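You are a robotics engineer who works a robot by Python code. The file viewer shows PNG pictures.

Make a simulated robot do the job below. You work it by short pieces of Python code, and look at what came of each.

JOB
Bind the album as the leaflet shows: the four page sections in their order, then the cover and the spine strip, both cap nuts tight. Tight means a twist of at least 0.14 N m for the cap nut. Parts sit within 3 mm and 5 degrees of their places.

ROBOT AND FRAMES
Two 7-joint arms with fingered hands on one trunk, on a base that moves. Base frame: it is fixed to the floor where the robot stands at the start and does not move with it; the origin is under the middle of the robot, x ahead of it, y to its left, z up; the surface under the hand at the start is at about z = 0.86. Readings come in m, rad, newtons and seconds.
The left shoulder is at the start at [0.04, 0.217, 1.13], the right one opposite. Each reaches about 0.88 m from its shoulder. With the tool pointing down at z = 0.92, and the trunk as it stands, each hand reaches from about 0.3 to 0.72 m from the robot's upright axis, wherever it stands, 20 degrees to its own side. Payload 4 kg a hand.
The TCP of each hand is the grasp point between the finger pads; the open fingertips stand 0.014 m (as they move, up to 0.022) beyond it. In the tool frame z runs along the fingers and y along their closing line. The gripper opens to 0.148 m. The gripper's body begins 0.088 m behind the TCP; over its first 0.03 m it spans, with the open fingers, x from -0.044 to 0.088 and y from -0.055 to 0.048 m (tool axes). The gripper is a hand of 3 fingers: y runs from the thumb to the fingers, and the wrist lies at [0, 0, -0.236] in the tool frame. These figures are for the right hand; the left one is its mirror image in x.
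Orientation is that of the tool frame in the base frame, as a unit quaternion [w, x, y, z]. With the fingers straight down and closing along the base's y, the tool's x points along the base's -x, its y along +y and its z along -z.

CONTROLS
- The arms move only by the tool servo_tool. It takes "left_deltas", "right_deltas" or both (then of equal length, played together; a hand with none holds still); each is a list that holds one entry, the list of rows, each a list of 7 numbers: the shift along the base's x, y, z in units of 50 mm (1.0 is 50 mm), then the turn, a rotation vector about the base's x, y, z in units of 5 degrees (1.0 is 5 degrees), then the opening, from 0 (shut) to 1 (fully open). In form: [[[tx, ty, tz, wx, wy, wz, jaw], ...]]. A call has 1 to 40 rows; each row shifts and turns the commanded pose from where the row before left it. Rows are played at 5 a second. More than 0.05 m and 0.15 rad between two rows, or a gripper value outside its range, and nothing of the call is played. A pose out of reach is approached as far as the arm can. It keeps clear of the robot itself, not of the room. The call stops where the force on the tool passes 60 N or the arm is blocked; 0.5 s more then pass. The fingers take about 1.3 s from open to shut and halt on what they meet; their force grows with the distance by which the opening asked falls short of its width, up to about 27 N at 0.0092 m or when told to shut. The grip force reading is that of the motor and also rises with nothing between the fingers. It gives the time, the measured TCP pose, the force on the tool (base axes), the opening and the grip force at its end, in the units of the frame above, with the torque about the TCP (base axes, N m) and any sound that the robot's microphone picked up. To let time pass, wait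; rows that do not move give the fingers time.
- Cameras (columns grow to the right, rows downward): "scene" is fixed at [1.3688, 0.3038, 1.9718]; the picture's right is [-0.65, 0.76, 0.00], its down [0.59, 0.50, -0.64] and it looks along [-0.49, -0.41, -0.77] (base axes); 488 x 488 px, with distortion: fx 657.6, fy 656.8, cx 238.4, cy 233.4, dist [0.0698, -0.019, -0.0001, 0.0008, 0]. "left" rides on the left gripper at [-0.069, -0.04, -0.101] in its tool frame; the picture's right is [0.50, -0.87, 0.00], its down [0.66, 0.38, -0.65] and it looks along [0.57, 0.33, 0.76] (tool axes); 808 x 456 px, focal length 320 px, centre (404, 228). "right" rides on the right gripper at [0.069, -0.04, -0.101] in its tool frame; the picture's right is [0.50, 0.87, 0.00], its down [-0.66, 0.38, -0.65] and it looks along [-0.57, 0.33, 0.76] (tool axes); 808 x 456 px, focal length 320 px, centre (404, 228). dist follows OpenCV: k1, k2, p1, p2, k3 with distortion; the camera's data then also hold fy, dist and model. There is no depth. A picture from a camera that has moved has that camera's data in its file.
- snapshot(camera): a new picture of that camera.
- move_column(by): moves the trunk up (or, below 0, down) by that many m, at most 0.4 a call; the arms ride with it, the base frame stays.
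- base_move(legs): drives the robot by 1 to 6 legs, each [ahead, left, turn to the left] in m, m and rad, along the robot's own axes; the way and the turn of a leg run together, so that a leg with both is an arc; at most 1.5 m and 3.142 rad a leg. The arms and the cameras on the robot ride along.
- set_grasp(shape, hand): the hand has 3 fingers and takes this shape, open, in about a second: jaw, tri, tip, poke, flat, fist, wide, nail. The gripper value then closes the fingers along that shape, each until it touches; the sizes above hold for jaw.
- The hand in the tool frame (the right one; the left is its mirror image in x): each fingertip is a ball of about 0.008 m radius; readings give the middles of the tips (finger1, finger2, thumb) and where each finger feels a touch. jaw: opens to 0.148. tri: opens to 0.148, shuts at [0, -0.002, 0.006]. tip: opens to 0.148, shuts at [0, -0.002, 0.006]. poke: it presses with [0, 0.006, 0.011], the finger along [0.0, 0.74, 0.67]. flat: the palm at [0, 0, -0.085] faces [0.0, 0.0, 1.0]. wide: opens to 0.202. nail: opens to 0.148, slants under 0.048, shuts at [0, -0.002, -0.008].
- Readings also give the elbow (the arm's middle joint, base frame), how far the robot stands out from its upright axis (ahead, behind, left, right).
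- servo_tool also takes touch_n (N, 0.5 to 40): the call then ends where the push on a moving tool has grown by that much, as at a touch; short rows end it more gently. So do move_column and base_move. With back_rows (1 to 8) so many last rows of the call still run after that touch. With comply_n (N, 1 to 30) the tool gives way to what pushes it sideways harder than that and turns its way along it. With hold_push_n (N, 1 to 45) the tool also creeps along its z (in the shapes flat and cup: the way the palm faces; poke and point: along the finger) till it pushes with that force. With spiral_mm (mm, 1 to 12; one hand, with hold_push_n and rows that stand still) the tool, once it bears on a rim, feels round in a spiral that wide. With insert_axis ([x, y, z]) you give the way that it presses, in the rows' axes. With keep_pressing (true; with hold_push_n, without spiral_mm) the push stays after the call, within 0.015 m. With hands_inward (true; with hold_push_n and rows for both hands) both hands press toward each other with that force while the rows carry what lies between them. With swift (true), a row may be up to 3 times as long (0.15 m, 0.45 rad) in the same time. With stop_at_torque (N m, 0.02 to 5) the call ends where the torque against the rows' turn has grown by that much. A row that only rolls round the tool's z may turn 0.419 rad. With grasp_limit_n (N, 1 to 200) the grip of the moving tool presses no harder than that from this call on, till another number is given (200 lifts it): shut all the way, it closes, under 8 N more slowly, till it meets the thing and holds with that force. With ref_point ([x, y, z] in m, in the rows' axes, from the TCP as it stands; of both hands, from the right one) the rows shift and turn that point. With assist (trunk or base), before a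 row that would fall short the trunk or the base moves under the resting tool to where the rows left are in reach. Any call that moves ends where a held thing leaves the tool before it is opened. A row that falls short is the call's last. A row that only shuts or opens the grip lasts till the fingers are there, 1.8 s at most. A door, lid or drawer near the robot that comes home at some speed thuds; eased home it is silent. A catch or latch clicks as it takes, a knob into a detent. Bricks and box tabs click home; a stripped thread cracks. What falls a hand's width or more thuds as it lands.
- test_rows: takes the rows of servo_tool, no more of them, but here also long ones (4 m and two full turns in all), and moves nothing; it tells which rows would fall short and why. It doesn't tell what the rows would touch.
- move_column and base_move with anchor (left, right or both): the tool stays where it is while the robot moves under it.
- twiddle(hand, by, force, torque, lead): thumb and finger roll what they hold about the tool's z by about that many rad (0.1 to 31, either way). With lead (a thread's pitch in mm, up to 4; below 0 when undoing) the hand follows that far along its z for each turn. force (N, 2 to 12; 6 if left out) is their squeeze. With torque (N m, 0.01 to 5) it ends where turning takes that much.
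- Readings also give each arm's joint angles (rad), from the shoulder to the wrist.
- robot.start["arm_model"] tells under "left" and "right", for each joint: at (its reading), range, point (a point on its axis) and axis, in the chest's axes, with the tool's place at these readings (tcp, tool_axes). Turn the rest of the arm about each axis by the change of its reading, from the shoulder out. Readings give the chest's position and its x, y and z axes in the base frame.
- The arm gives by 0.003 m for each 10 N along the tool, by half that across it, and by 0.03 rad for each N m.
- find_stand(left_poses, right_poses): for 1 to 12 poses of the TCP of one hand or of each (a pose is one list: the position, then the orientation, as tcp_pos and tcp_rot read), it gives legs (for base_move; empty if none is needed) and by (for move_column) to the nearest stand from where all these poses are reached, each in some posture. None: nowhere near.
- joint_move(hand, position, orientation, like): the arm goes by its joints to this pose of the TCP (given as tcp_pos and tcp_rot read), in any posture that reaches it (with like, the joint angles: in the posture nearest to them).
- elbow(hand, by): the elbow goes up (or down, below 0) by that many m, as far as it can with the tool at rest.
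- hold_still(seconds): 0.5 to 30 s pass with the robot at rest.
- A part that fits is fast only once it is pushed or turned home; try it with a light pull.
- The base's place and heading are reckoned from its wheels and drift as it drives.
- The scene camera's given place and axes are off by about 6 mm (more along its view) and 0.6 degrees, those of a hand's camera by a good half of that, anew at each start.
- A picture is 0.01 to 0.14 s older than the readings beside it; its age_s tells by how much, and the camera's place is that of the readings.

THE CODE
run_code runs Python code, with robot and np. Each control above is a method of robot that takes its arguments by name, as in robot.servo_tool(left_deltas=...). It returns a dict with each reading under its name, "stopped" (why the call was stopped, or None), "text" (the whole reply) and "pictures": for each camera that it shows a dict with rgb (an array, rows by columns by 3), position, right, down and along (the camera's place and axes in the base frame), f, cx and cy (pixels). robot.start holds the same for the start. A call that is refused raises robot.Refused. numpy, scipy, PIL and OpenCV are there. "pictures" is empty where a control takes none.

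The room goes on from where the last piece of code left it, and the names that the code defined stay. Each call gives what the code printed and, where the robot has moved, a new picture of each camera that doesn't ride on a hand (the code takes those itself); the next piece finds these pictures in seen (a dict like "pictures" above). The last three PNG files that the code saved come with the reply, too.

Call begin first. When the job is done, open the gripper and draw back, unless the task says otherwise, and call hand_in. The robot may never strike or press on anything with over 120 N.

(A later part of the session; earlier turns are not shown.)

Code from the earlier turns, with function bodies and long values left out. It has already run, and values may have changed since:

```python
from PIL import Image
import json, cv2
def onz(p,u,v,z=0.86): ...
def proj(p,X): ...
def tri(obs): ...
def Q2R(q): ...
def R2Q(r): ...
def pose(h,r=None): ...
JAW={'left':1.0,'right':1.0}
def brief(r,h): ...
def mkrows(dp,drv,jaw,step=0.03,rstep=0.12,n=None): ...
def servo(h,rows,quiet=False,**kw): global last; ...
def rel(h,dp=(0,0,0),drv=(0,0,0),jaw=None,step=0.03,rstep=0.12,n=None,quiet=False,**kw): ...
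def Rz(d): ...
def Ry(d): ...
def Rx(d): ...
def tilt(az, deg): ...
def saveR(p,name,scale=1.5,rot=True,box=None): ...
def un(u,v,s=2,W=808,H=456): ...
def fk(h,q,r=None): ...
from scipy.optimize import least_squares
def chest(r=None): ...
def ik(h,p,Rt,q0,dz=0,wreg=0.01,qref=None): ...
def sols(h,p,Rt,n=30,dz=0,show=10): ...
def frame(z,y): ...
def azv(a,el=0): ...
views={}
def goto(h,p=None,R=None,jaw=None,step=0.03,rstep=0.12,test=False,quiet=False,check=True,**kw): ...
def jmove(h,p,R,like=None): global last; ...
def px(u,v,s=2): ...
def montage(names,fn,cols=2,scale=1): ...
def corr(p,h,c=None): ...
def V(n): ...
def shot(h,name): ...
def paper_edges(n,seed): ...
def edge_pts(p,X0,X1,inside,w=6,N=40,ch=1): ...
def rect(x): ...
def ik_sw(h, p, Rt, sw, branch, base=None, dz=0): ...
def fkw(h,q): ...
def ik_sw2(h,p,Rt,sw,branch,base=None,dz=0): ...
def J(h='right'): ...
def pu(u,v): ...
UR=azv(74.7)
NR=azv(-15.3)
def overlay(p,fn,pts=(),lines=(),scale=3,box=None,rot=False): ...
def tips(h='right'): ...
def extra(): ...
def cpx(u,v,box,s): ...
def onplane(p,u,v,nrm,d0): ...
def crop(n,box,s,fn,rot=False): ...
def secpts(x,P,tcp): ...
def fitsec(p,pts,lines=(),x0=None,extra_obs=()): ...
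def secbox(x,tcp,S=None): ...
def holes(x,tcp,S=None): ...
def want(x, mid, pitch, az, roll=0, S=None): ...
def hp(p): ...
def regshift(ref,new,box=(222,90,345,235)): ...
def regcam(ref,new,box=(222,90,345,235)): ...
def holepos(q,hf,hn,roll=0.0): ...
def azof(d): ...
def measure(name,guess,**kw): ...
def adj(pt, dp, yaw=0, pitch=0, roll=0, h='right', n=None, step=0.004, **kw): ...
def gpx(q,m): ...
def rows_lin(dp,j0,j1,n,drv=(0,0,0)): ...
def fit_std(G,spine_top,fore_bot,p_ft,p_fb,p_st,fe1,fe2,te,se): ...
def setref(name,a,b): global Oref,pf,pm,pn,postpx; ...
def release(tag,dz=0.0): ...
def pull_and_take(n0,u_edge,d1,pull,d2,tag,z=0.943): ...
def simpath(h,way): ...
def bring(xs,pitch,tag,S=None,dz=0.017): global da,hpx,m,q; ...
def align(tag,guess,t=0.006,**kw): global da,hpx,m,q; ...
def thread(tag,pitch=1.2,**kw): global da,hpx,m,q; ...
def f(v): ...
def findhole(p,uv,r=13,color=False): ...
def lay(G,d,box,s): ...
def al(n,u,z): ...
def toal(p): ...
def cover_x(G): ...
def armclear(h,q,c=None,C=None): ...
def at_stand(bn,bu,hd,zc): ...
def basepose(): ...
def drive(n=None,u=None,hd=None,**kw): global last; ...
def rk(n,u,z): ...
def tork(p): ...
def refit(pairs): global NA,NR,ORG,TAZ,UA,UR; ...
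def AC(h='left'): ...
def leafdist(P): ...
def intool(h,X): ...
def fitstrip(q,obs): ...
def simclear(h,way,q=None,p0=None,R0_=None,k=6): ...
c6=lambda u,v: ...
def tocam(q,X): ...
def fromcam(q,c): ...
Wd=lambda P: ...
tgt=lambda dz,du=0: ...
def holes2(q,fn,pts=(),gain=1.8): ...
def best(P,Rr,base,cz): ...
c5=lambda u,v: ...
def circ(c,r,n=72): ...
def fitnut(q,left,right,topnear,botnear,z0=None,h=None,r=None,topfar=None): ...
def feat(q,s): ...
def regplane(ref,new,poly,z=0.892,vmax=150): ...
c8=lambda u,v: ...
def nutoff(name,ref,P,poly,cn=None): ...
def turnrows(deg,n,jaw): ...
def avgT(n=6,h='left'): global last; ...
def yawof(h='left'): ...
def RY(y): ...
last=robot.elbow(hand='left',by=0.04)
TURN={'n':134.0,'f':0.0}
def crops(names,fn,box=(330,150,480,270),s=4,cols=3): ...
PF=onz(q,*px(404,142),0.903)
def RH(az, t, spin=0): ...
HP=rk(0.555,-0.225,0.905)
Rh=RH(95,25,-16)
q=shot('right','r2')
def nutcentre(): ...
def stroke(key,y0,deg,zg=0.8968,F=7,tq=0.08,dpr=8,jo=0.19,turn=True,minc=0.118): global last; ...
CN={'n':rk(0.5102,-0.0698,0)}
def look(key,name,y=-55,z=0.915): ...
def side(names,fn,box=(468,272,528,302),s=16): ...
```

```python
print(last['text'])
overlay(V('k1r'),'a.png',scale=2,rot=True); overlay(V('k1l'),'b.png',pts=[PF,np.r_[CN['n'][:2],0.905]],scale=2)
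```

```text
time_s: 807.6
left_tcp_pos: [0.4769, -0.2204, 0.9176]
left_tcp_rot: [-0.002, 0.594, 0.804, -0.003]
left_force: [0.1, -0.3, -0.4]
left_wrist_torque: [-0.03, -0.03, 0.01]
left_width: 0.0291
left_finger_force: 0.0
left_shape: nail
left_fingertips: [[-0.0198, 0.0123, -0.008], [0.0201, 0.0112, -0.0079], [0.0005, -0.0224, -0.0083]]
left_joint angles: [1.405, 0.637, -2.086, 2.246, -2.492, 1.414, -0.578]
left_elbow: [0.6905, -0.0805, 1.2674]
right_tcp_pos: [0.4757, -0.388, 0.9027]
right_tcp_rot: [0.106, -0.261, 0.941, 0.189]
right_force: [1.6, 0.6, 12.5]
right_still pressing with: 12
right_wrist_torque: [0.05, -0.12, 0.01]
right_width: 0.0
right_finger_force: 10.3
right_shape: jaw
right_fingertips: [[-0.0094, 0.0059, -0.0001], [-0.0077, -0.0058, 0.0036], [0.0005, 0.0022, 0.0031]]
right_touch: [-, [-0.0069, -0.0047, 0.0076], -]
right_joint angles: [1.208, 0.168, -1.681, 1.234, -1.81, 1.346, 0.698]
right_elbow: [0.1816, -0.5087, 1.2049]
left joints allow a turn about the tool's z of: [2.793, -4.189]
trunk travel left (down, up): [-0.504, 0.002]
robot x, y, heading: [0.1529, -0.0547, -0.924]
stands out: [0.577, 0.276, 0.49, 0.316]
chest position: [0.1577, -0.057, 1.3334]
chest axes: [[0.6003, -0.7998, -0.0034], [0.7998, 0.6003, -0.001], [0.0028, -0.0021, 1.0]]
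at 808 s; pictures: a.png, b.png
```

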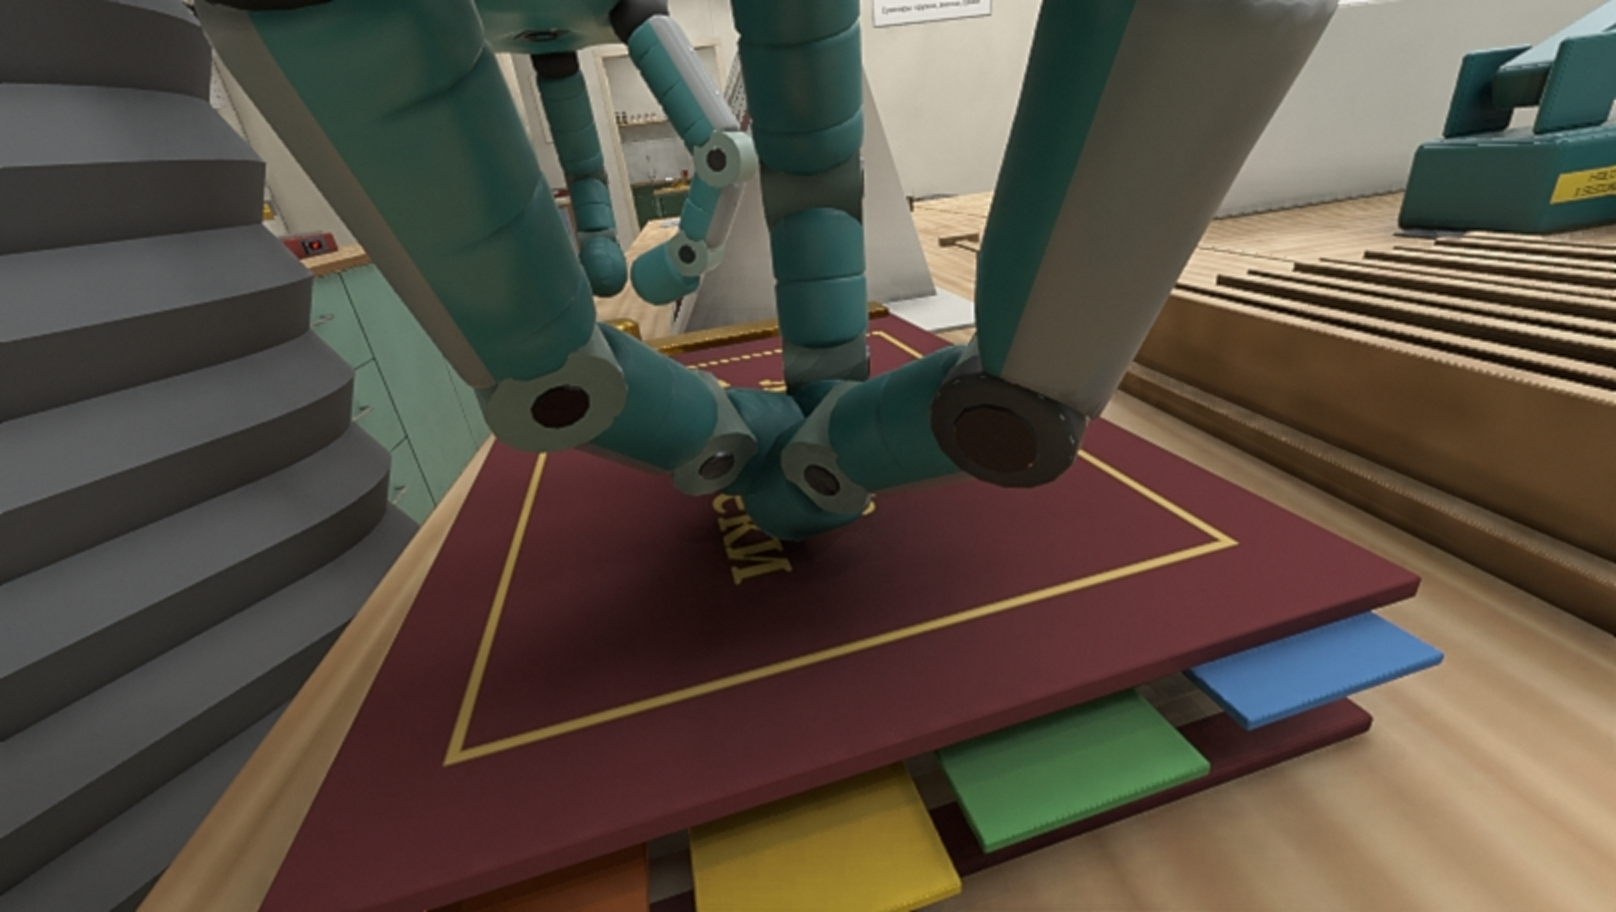

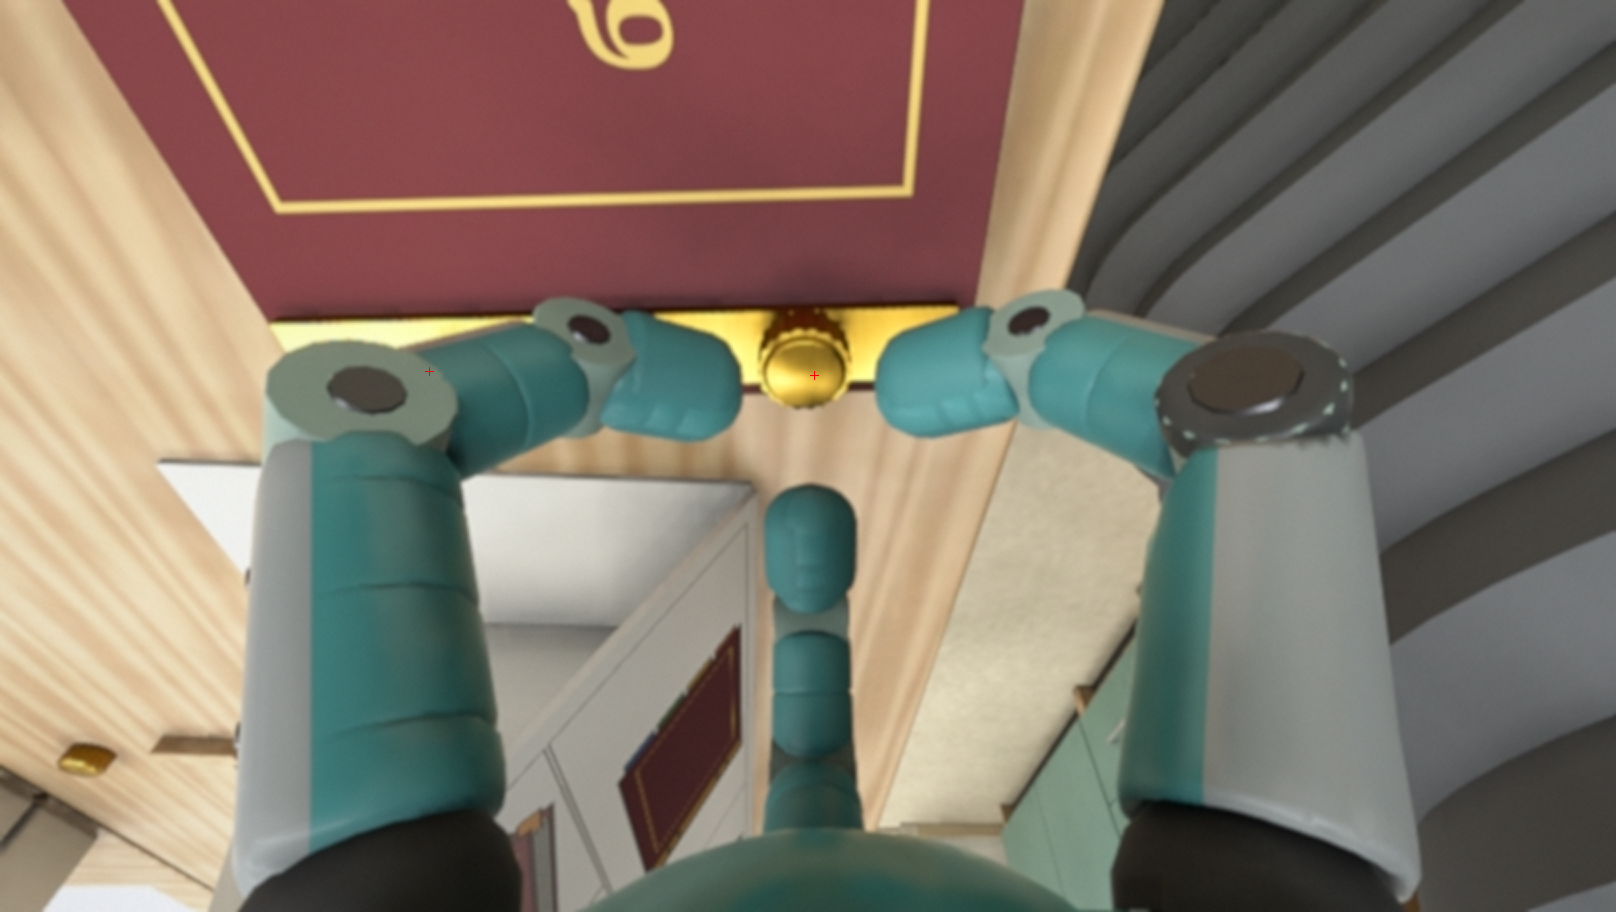

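```python
rel('right',(0,0,0.02),step=0.005)
rel('right',jaw=0.22,n=1); rel('right',n=2,quiet=True); print(last['right_fingertips'])
Rh=RH(95,25,-14)
goto('right',HP+[0,0,0.022]-UR*0.003,Rh,step=0.01)
rel('right',(0,0,-0.022),step=0.002,touch_n=4); extra()
r=servo('right',[[0,0,0,0,0,0,0.22]]*10,hold_push_n=12,keep_pressing=True,insert_axis=[0,0,-1]); extra(); print(tork(pose('right')[0]),last['right_fingertips'])
q=shot('right','r3'); overlay(q,'b.png',scale=2,rot=True); side(['r2','r3'],'a.png',box=(458,268,528,312),s=14)
```

```text
right t 808.9 pos [0.4733, -0.3891, 0.9171] q [0.101, -0.261, 0.941, 0.189] F [-0.2, -0.5, 0.5] T [-0.03, -0.01, -0.03] w 0.0 gf 10.0 stop None
right t 809.9 pos [0.4732, -0.3892, 0.9169] q [0.101, -0.261, 0.941, 0.189] F [-0.8, -1.0, -0.4] T [-0.04, -0.01, 0.0] w 0.0325 gf 0.1 stop None
[[0.0209, 0.0119, 0.006], [-0.0219, 0.0119, 0.0064], [0.0004, -0.0241, 0.0058]]
right t 811.2 pos [0.4741, -0.3889, 0.9271] q [0.107, -0.275, 0.937, 0.189] F [-0.2, 0.1, 0.0] T [-0.02, -0.03, 0.03] w 0.0334 gf 0.1 stop None
right t 813.7 pos [0.4742, -0.3875, 0.9142] q [0.107, -0.275, 0.937, 0.189] F [-0.2, -0.4, 2.0] T [-0.04, -0.05, -0.01] w 0.0331 gf 0.0 stop stopped in row 10 (right hand): the force on the tool changed by as much as was asked; the commanded pose now lies on the row's line, as far along as the tool got
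['right_touch: [-, -, [0.0053, -0.025, 0.0152]]', "stopped in row 10 (right hand): the force on the tool changed by as much as was asked; the commanded pose now lies on the row's line, as far along as the tool got"]
right t 815.9 pos [0.4755, -0.3904, 0.9122] q [0.11, -0.276, 0.937, 0.185] F [-1.0, -1.0, 14.0] T [-0.22, -0.13, -0.04] w 0.0316 gf 0.1 stop None
['left_mean force: [-0.04, 0.13, 0.37]', 'right_mean force: [-0.3, -1.53, 9.94]', 'right_touch: [-, -, [0.0048, -0.0235, 0.0152]]']
[ 0.5579 -0.2289  0.9122] [[0.0209, 0.0119, 0.006], [-0.0219, 0.0119, 0.0064], [0.0001, -0.0219, 0.0056]]
at 816 s; pictures: scene, b.png, a.png
```

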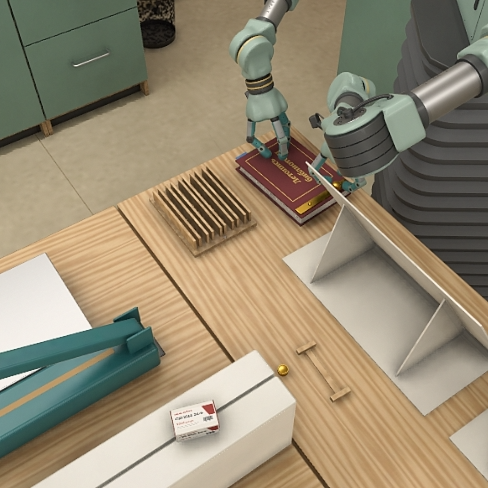

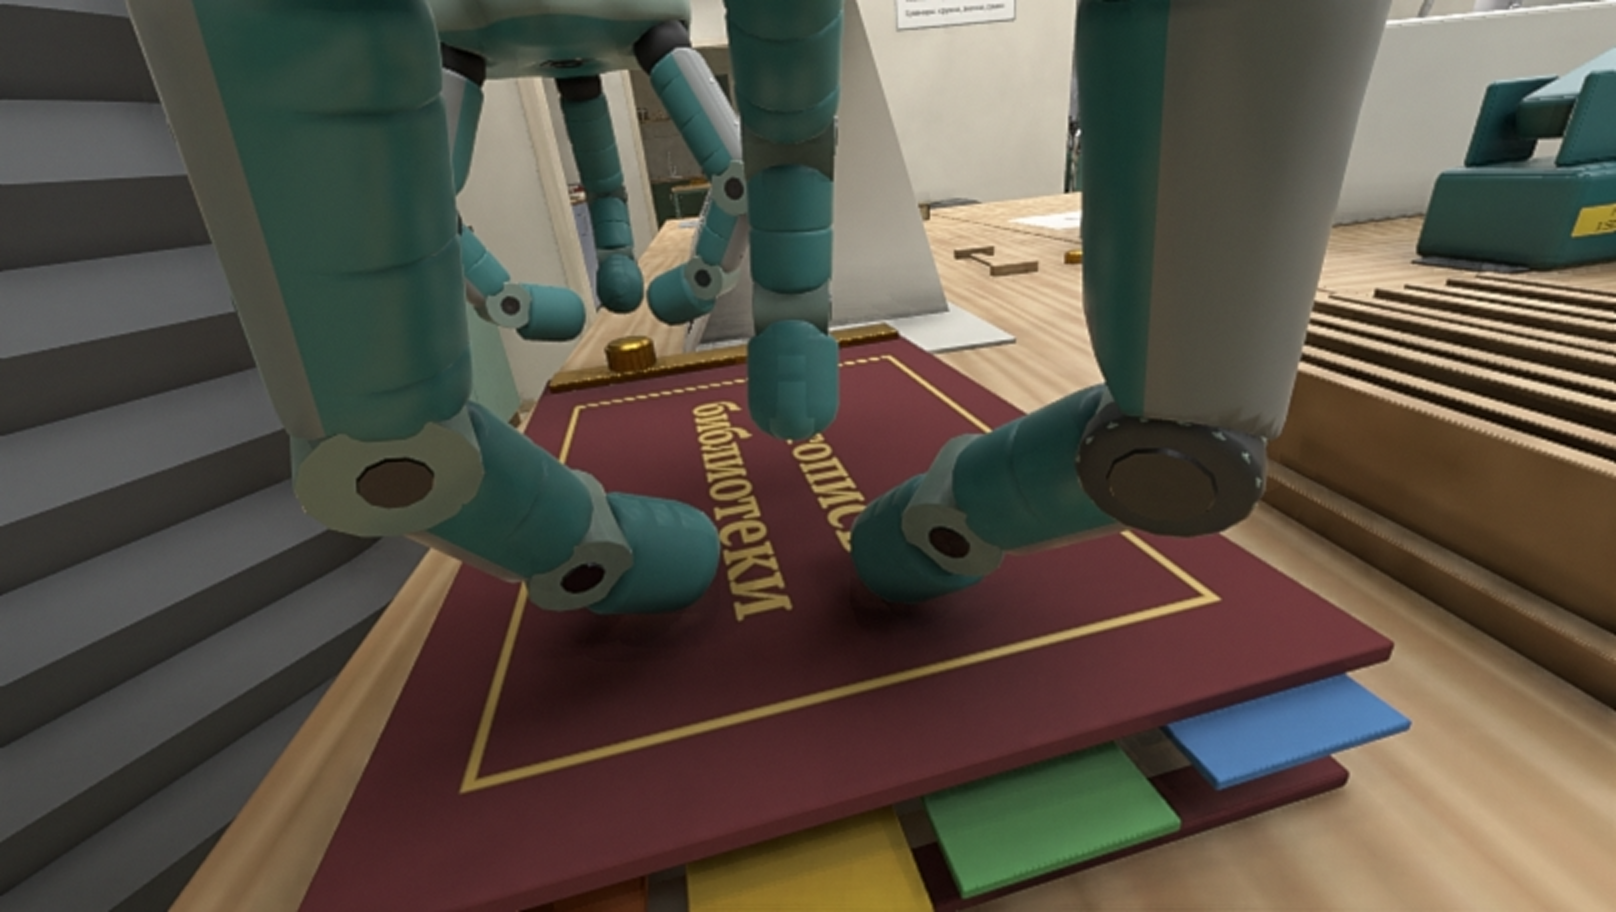

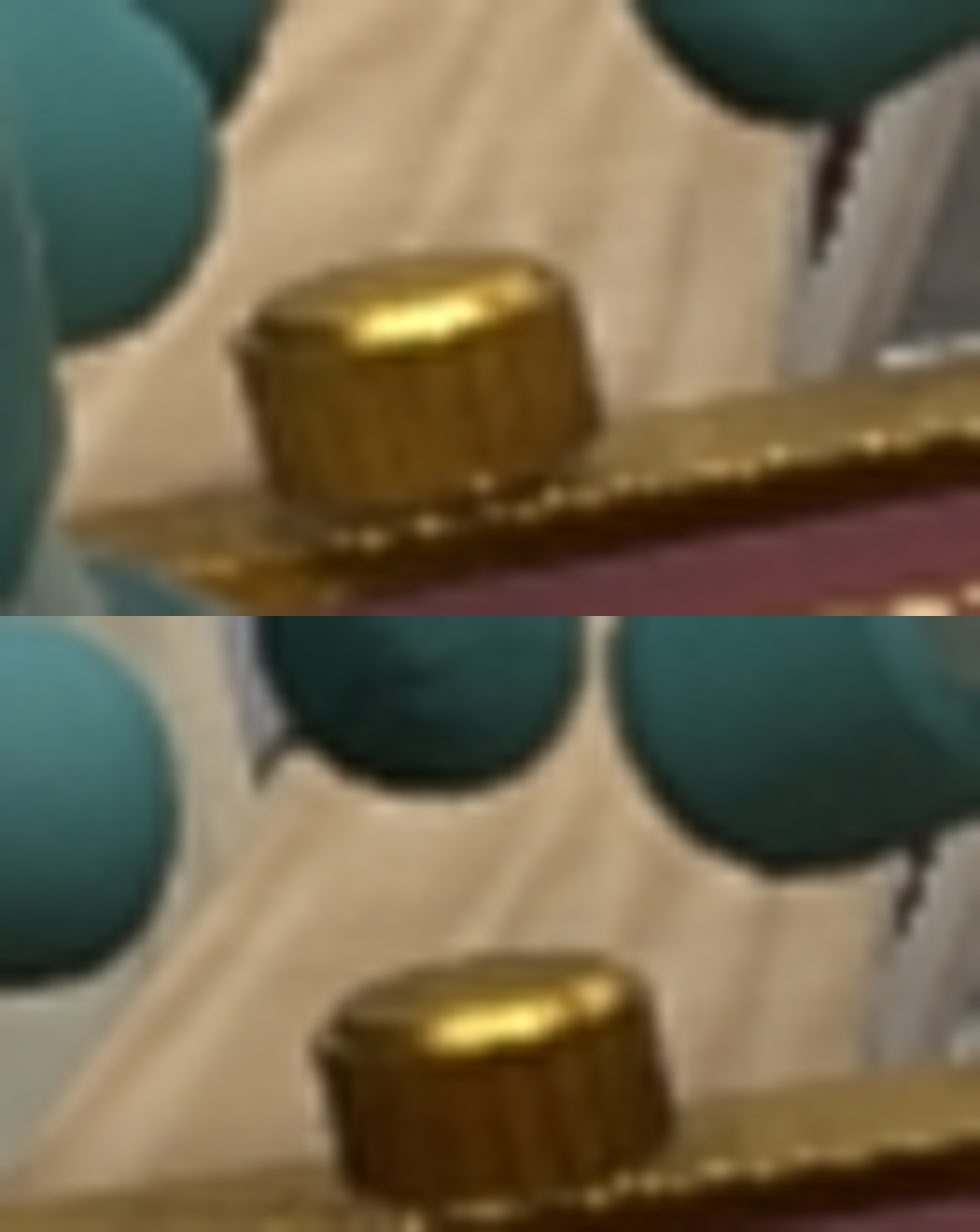

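```python
CN['n']=0.5*CN['n']+0.5*rk(0.5090,-0.0703,0)
for i in range(4):
    r=stroke('n',-5,95,zg=0.8964,F=9); print('  tips',r['left_fingertips'])
    if r['stopped']: break
avgT(3)
shot('left','ns0'); crops(['ns0'],'b.png',s=6,cols=1)
```

```text
grip: off mm [-1.2 -0.2] z 0.8957 F [-0.57, -0.48, -0.19] [[-0.0071, 0.0042, -0.0087], [0.0096, 0.0049, -0.0087], [0.0001, -0.0101, -0.0097]]
  turned 95 total 1004 tcp [ 0.5073 -0.0703  0.8966] F [1.3, -0.6, -0.3] T [0.04, 0.04, -0.01] w 0.0153 gf 8.9 clear [0.128 0.105 0.073] RF [0.2, -1.2, 10.9] | None
['left_touch: [[-0.0071, 0.0039, -0.0083], [0.0098, 0.0051, -0.0091], [-0.0005, -0.0089, -0.009]]', 'right_touch: [-, -, [0.0049, -0.0254, 0.0143]]']
  tips [[-0.0121, 0.0069, -0.0086], [0.0136, 0.0078, -0.0091], [-0.0005, -0.0149, -0.0087]]
grip: off mm [-1.3  0.4] z 0.896 F [-0.4, 1.16, 0.87] [[-0.0067, 0.0042, -0.0091], [0.0102, 0.0053, -0.0083], [-0.0007, -0.0089, -0.0093]]
  turned 95 total 1099 tcp [ 0.5066 -0.0715  0.8953] F [-0.2, 2.0, -0.4] T [-0.04, 0.0, 0.01] w 0.0162 gf 9.3 clear [0.123 0.104 0.073] RF [0.1, 0.4, 12.8] | None
['left_touch: [[-0.0073, 0.0054, -0.0081], [0.0088, 0.0058, -0.0082], [0.0006, -0.0091, -0.0095]]', 'right_touch: [-, -, [0.0049, -0.0246, 0.0133]]']
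  tips [[-0.0121, 0.0071, -0.0084], [0.0133, 0.0088, -0.0095], [-0.0002, -0.0152, -0.0087]]
grip: off mm [-0.9 -1.7] z 0.8958 F [-0.46, 0.33, -0.23] [[-0.0066, 0.0044, -0.0083], [0.008, 0.0041, -0.0082], [-0.0011, -0.0122, -0.0081]]
  turned 95 total 1194 tcp [ 0.5083 -0.0713  0.8969] F [1.4, 0.0, -0.6] T [-0.02, -0.02, 0.02] w 0.0148 gf 6.6 clear [0.127 0.105 0.071] RF [-0.6, -1.9, 12.1] | None
['left_touch: [[-0.007, 0.0046, -0.0078], [0.0077, 0.0044, -0.0077], [-0.0005, -0.0106, -0.0076]]', 'right_touch: [-, -, [0.0049, -0.0235, 0.0128]]']
  tips [[-0.0119, 0.0074, -0.0085], [0.014, 0.0069, -0.0078], [-0.0008, -0.0162, -0.0082]]
grip: off mm [-0.5 -1.2] z 0.8964 F [0.42, -1.13, 0.1] [[-0.0064, 0.005, -0.0083], [0.0073, 0.0043, -0.0088], [0.0007, -0.0102, -0.0078]]
  turned 95 total 1289 tcp [ 0.5073 -0.0707  0.8967] F [0.3, 0.0, 1.0] T [0.01, 0.0, 0.07] w 0.0145 gf 6.4 clear [0.127 0.105 0.073] RF [0.4, 1.5, 10.7] | None
['left_touch: [[-0.008, 0.0018, -0.0023], [0.008, 0.0033, -0.0019], [0.0016, -0.0104, -0.0009]]', 'right_touch: [-, -, [0.0052, -0.025, 0.0143]]']
  tips [[-0.0113, 0.0071, -0.0096], [0.0116, 0.0068, -0.0087], [0.0, -0.0161, -0.0081]]
T [ 0.003 -0.003  0.013] +- [0.012 0.003 0.003] F [ 1.37 -0.33  0.73]
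at 863 s; pictures: scene, b.png
```

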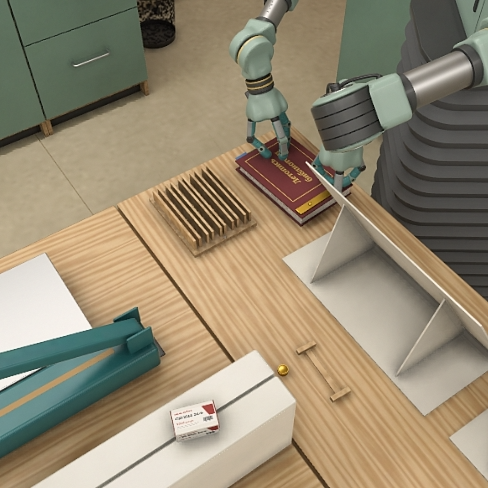

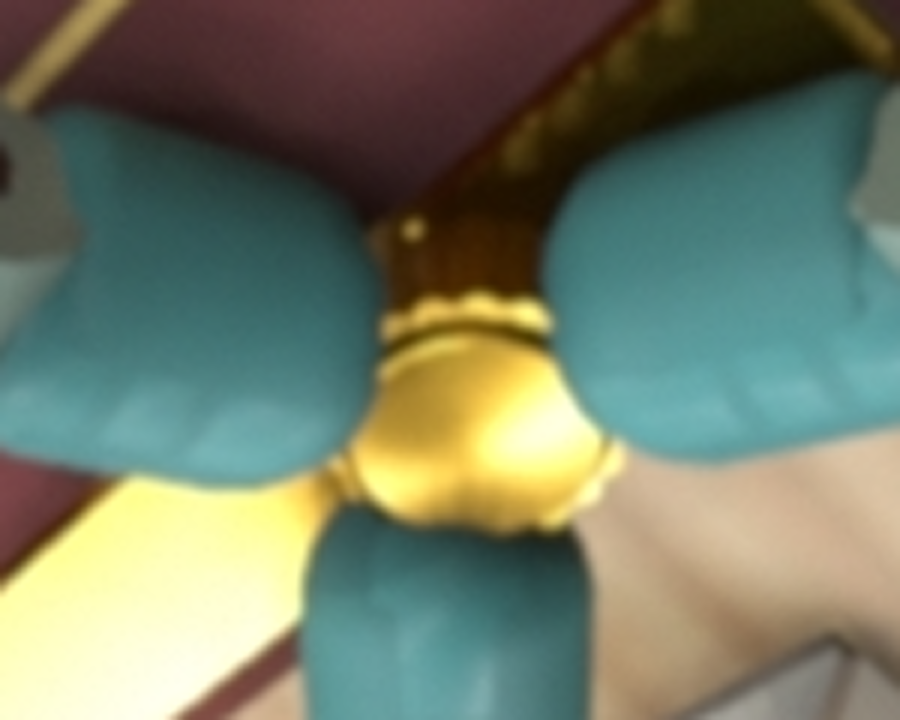

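```python
look('n','k2')
side(['r2','r3','k2r'],'a.png',box=(458,262,528,296),s=14); overlay(V('k2l'),'b.png',scale=8,box=(330,130,480,250))
```

```text
at 868 s; pictures: scene, a.png, b.png
```

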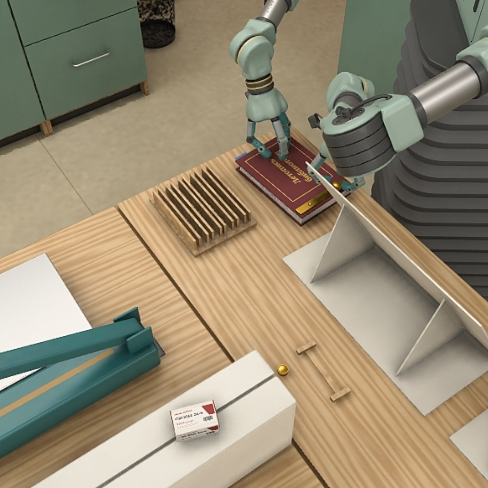

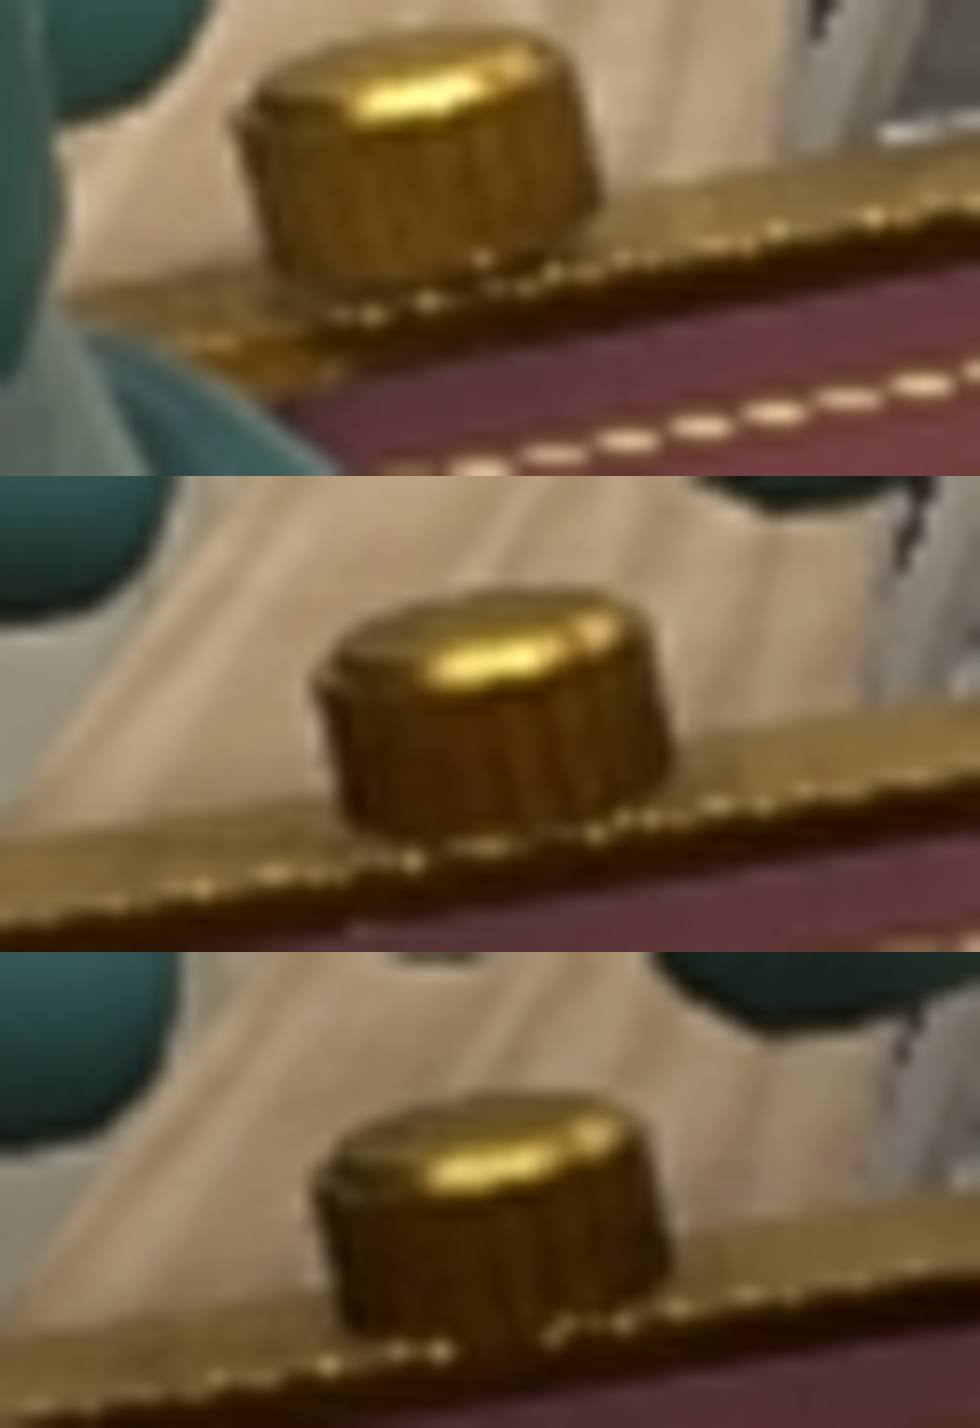

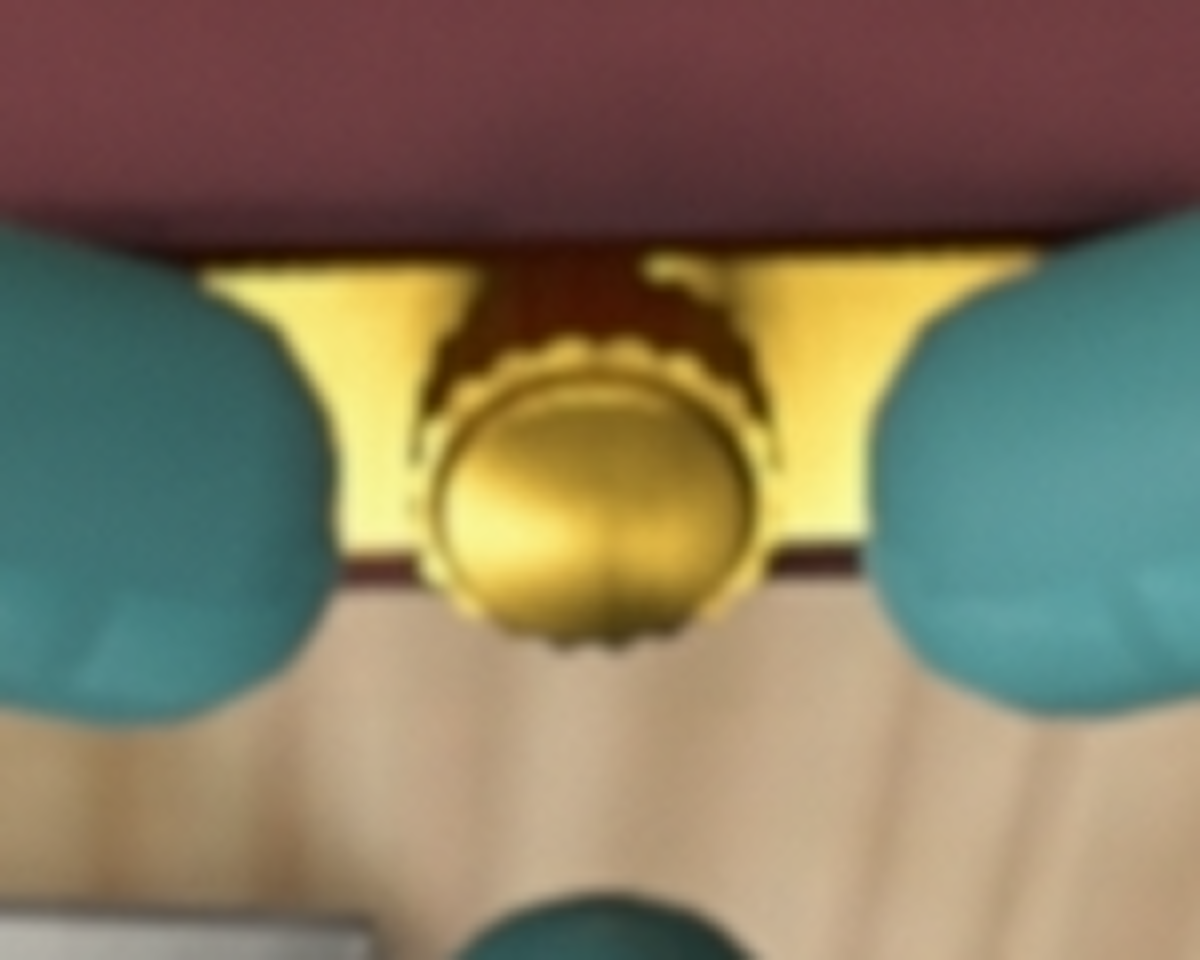

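```python
def lowgrip(key,y0,F,push=3,jo=0.19,zg=0.8975):
    global last
    C=CN[key]
    if last['left_width']<0.026: servo('left',rows_lin((0,0,0),0.1,jo,3)+[[0,0,0,0,0,0,jo]],quiet=True)
    p0,_=pose('left')
    if p0[2]<zg: rel('left',(0,0,zg+0.001-p0[2]),n=1,quiet=True)
    goto('left',np.r_[C[:2],max(zg+0.001,pose('left')[0][2])],RY(y0),rstep=0.14,step=0.006,quiet=True)
    if armclear('left',np.array(last['left_joint angles']))[0]<0.118: last=robot.elbow(hand='left',by=0.04)
    goto('left',np.r_[C[:2],zg],RY(y0),step=0.003,quiet=True)
    servo('left',[[0,0,0,0,0,0,JAW['left']]]*4,hold_push_n=push,quiet=True)
    servo('left',[[0,0,0,0,0,0,0.0]]*6,grasp_limit_n=F,hold_push_n=push,quiet=True)
    c=nutcentre(); tp,Rr=pose('left'); off=Rr.apply(c)*[1,1,0] if c is not None else np.zeros(3)
    print('grip: off mm',np.round([off@NR*1e3,off@UR*1e3],1),'tcp',tork(tp),'F',last['left_mean force'],'gf',last['left_finger_force'],last.get('left_touch'),last['left_fingertips'])
    return off
def smallturn(deg,n=2,tq=0.2,**kw):
    ya=yawof(); r=servo('left',turnrows(deg,n,0.0),stop_at_torque=tq,quiet=True,**kw)
    print('yaw %.1f (%.1f)'%(yawof(),ya-yawof()),'z',pose('left')[0][2],'F',r['left_force'],'T',r['left_wrist_torque'],'gf',r['left_finger_force'],'w',r['left_width'],r.get('left_touch'),r['stopped'],r.get('left_sound',''),r.get('sound',''))
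    return r
CN['n']=rk(0.5085,-0.0705,0)
off=lowgrip('n',-10,15); T0=avgT(3)
for i in range(6):
    r=smallturn(6,3,tq=0.12)
    if r['stopped'] or r['left_wrist_torque'][2]>0.1: break
avgT(4); extra()
shot('left','ns0'); crops(['ns0'],'b.png',s=6,cols=1)
```

```text
grip: off mm [-2.2 -0.6] tcp [ 0.5088 -0.0706  0.8996] F [-0.11, -0.64, 7.37] gf 15.5 [[-0.007, 0.0019, 0.001], [0.0085, 0.0057, 0.0035], [0.0048, -0.0096, 0.0018]] [[-0.0111, 0.0053, -0.006], [0.0117, 0.01, -0.0038], [-0.0004, -0.0153, -0.005]]
T [0.    0.037 0.04 ] +- [0.005 0.003 0.005] F [-1.3 -0.1  7.2]
yaw -15.7 (6.1) z 0.8997 F [0.6, -0.8, 6.1] T [-0.03, 0.04, 0.02] gf 15.0 w 0.0035 [[-0.0073, 0.0035, 0.0018], [0.0094, 0.0058, 0.003], [0.0026, -0.0092, 0.0023]] None  
yaw -21.4 (5.7) z 0.8996 F [0.0, -0.2, 8.5] T [0.03, 0.03, 0.06] gf 15.3 w 0.0035 [[-0.0064, 0.003, 0.002], [0.0084, 0.0062, 0.0028], [0.0034, -0.0094, 0.002]] None  
yaw -27.5 (6.1) z 0.9007 F [-2.0, -0.5, 7.8] T [0.01, 0.03, 0.06] gf 15.6 w 0.0035 [[-0.007, 0.0024, 0.0021], [0.0092, 0.0059, 0.0027], [0.0033, -0.0103, 0.0016]] None  
yaw -33.4 (5.9) z 0.9007 F [-0.2, -1.1, 8.9] T [-0.03, 0.05, 0.05] gf 14.9 w 0.0035 [[-0.0069, 0.0033, 0.0018], [0.0095, 0.0053, 0.0029], [0.0029, -0.0101, 0.0027]] None  
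yaw -39.4 (5.9) z 0.9007 F [-2.7, -1.4, 7.0] T [0.02, 0.04, 0.07] gf 15.1 w 0.0035 [[-0.0065, 0.0031, 0.0011], [0.0083, 0.006, 0.003], [0.0038, -0.0104, 0.0019]] None  
yaw -45.4 (6.1) z 0.9008 F [-1.8, -0.7, 5.3] T [0.07, -0.01, 0.07] gf 15.0 w 0.0034 [[-0.007, 0.0034, 0.0019], [0.0091, 0.0058, 0.0032], [0.0043, -0.0097, 0.0019]] None  
T [0.015 0.005 0.042] +- [0.009 0.008 0.004] F [-1.32 -1.82  6.12]
['left_mean force: [-1.34, -1.96, 5.58]', 'left_touch: [[-0.0068, 0.0034, 0.0023], [0.0091, 0.0055, 0.003], [0.0038, -0.0094, 0.0019]]', 'right_mean force: [0.64, -1.34, 13.01]', 'right_touch: [-, -, [0.0054, -0.0254, 0.0138]]']
at 886 s; pictures: scene, b.png
```

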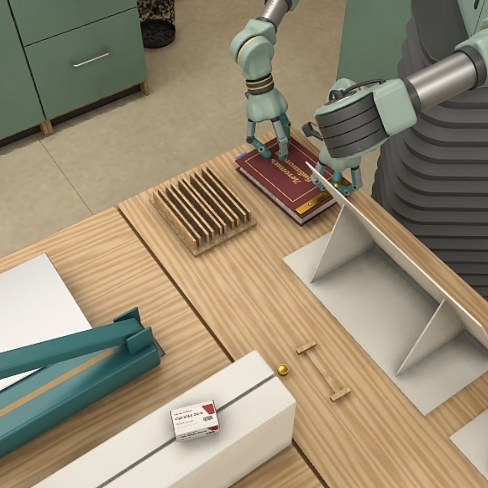

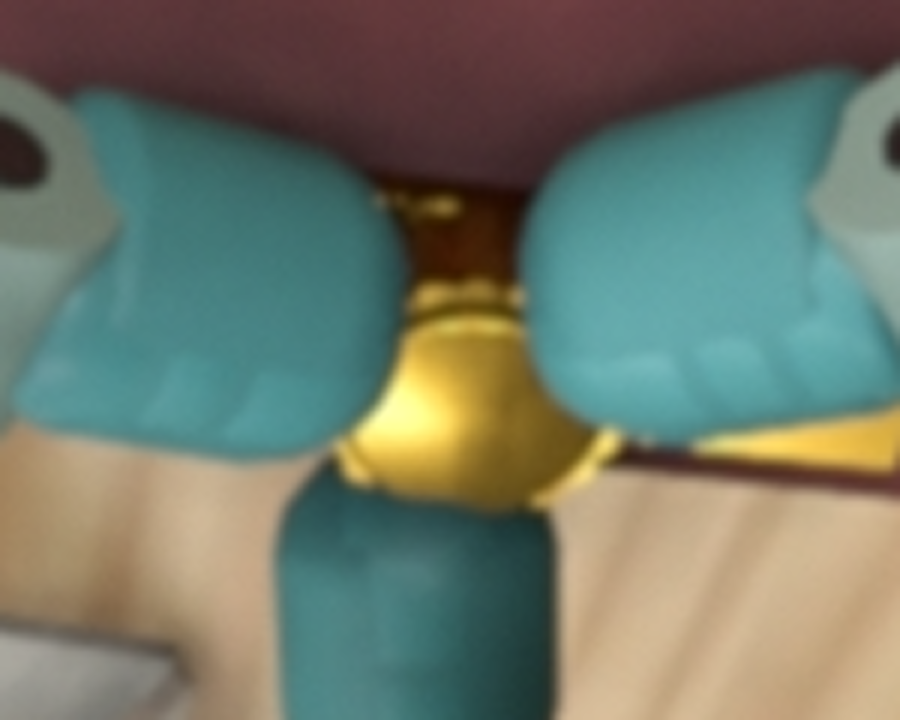

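```python
servo('left',rows_lin((0,0,0),0.05,0.2,4)+[[0,0,0,0,0,0,0.2]]); extra()
rel('left',(0,0,0.025),step=0.006,quiet=True)
goto('left',rk(0.503,-0.09,0.96),RY(-25),step=0.015,rstep=0.14); AC()
last=robot.set_grasp(shape='tip',hand='left'); JAW['left']=1.0
rel('left',jaw=0.2,n=1,grasp_limit_n=8); print(last['left_fingertips'])
CN['n']=rk(0.5078,-0.0706,0)
goto('left',np.r_[CN['n'][:2],0.93],RY(-55),step=0.015,rstep=0.14); AC()
goto('left',np.r_[CN['n'][:2],0.916],RY(-55),step=0.005)
rel('left',(0,0,-0.008),step=0.0007,touch_n=3); extra(); rel('left',n=2); extra()
shot('left','t1l'); shot('right','t1r')
overlay(V('t1l'),'b.png',scale=8,box=(330,130,480,250)); side(['t1r'],'a.png',box=(440,255,550,325),s=12)
```

```text
left t 888.9 pos [0.4784, -0.2246, 0.8994] q [-0.001, 0.529, 0.849, 0.0] F [-0.9, -0.5, -0.1] T [0.01, -0.02, 0.0] w 0.0286 gf 0.1 stop None
['left_mean force: [-0.19, -0.48, 0.28]', 'right_mean force: [0.4, -0.35, 10.75]', 'right_touch: [-, -, [0.0053, -0.0254, 0.0139]]']
left t 892.2 pos [0.4651, -0.2415, 0.9596] q [0.001, 0.367, 0.93, 0.003] F [-0.2, 0.7, 0.1] T [-0.01, 0.01, 0.01] w 0.0285 gf 0.0 stop None
clear [0.183 0.153 0.11 ] tcp [ 0.502  -0.0905  0.9596] [1.532, 0.562, -2.08, 2.272, -2.368, 1.426, -0.01] elbow [0.6671 0.1029 1.3102]
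left t 895.9 pos [0.4653, -0.2411, 0.9595] q [0.001, 0.367, 0.93, 0.003] F [-1.1, -0.7, 0.0] T [-0.01, 0.02, 0.02] w 0.0294 gf 0.1 stop None
[[-0.0182, 0.0101, 0.0056], [0.0193, 0.011, 0.0064], [0.0002, -0.0224, 0.0059]]
left t 897.2 pos [0.4773, -0.2234, 0.9287] q [-0.002, 0.596, 0.803, -0.001] F [-0.3, 0.8, -0.1] T [0.01, -0.01, 0.03] w 0.0295 gf 0.0 stop None
clear [0.187 0.139 0.081] tcp [ 0.508  -0.0695  0.9287] [1.557, 0.567, -2.251, 2.257, -2.41, 1.251, -0.443] elbow [0.6688 0.1035 1.3117]
left t 898.4 pos [0.4777, -0.2253, 0.9163] q [0.003, 0.595, 0.804, -0.002] F [-0.6, -0.3, -0.5] T [0.0, 0.0, -0.01] w 0.0295 gf 0.2 stop None
left t 901.5 pos [0.4758, -0.2232, 0.912] q [0.003, 0.594, 0.805, -0.002] F [0.6, 0.0, 0.2] T [-0.03, -0.03, 0.0] w 0.0296 gf 0.1 stop stopped in row 12 (left hand): the force on the tool changed by as much as was asked; the commanded pose now lies on the row's line, as far along as the tool got
['right_touch: [-, -, [0.0044, -0.026, 0.0134]]', "stopped in row 12 (left hand): the force on the tool changed by as much as was asked; the commanded pose now lies on the row's line, as far along as the tool got"]
left t 902.8 pos [0.4755, -0.2247, 0.911] q [0.003, 0.594, 0.805, -0.002] F [0.7, 1.3, 0.0] T [-0.02, -0.02, 0.01] w 0.0296 gf 0.1 stop None
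['left_mean force: [0.09, -0.01, -0.04]', 'right_mean force: [-0.34, 0.4, 9.49]', 'right_touch: [-, -, [0.0046, -0.0237, 0.0143]]']
at 903 s; pictures: scene, b.png, a.png
```

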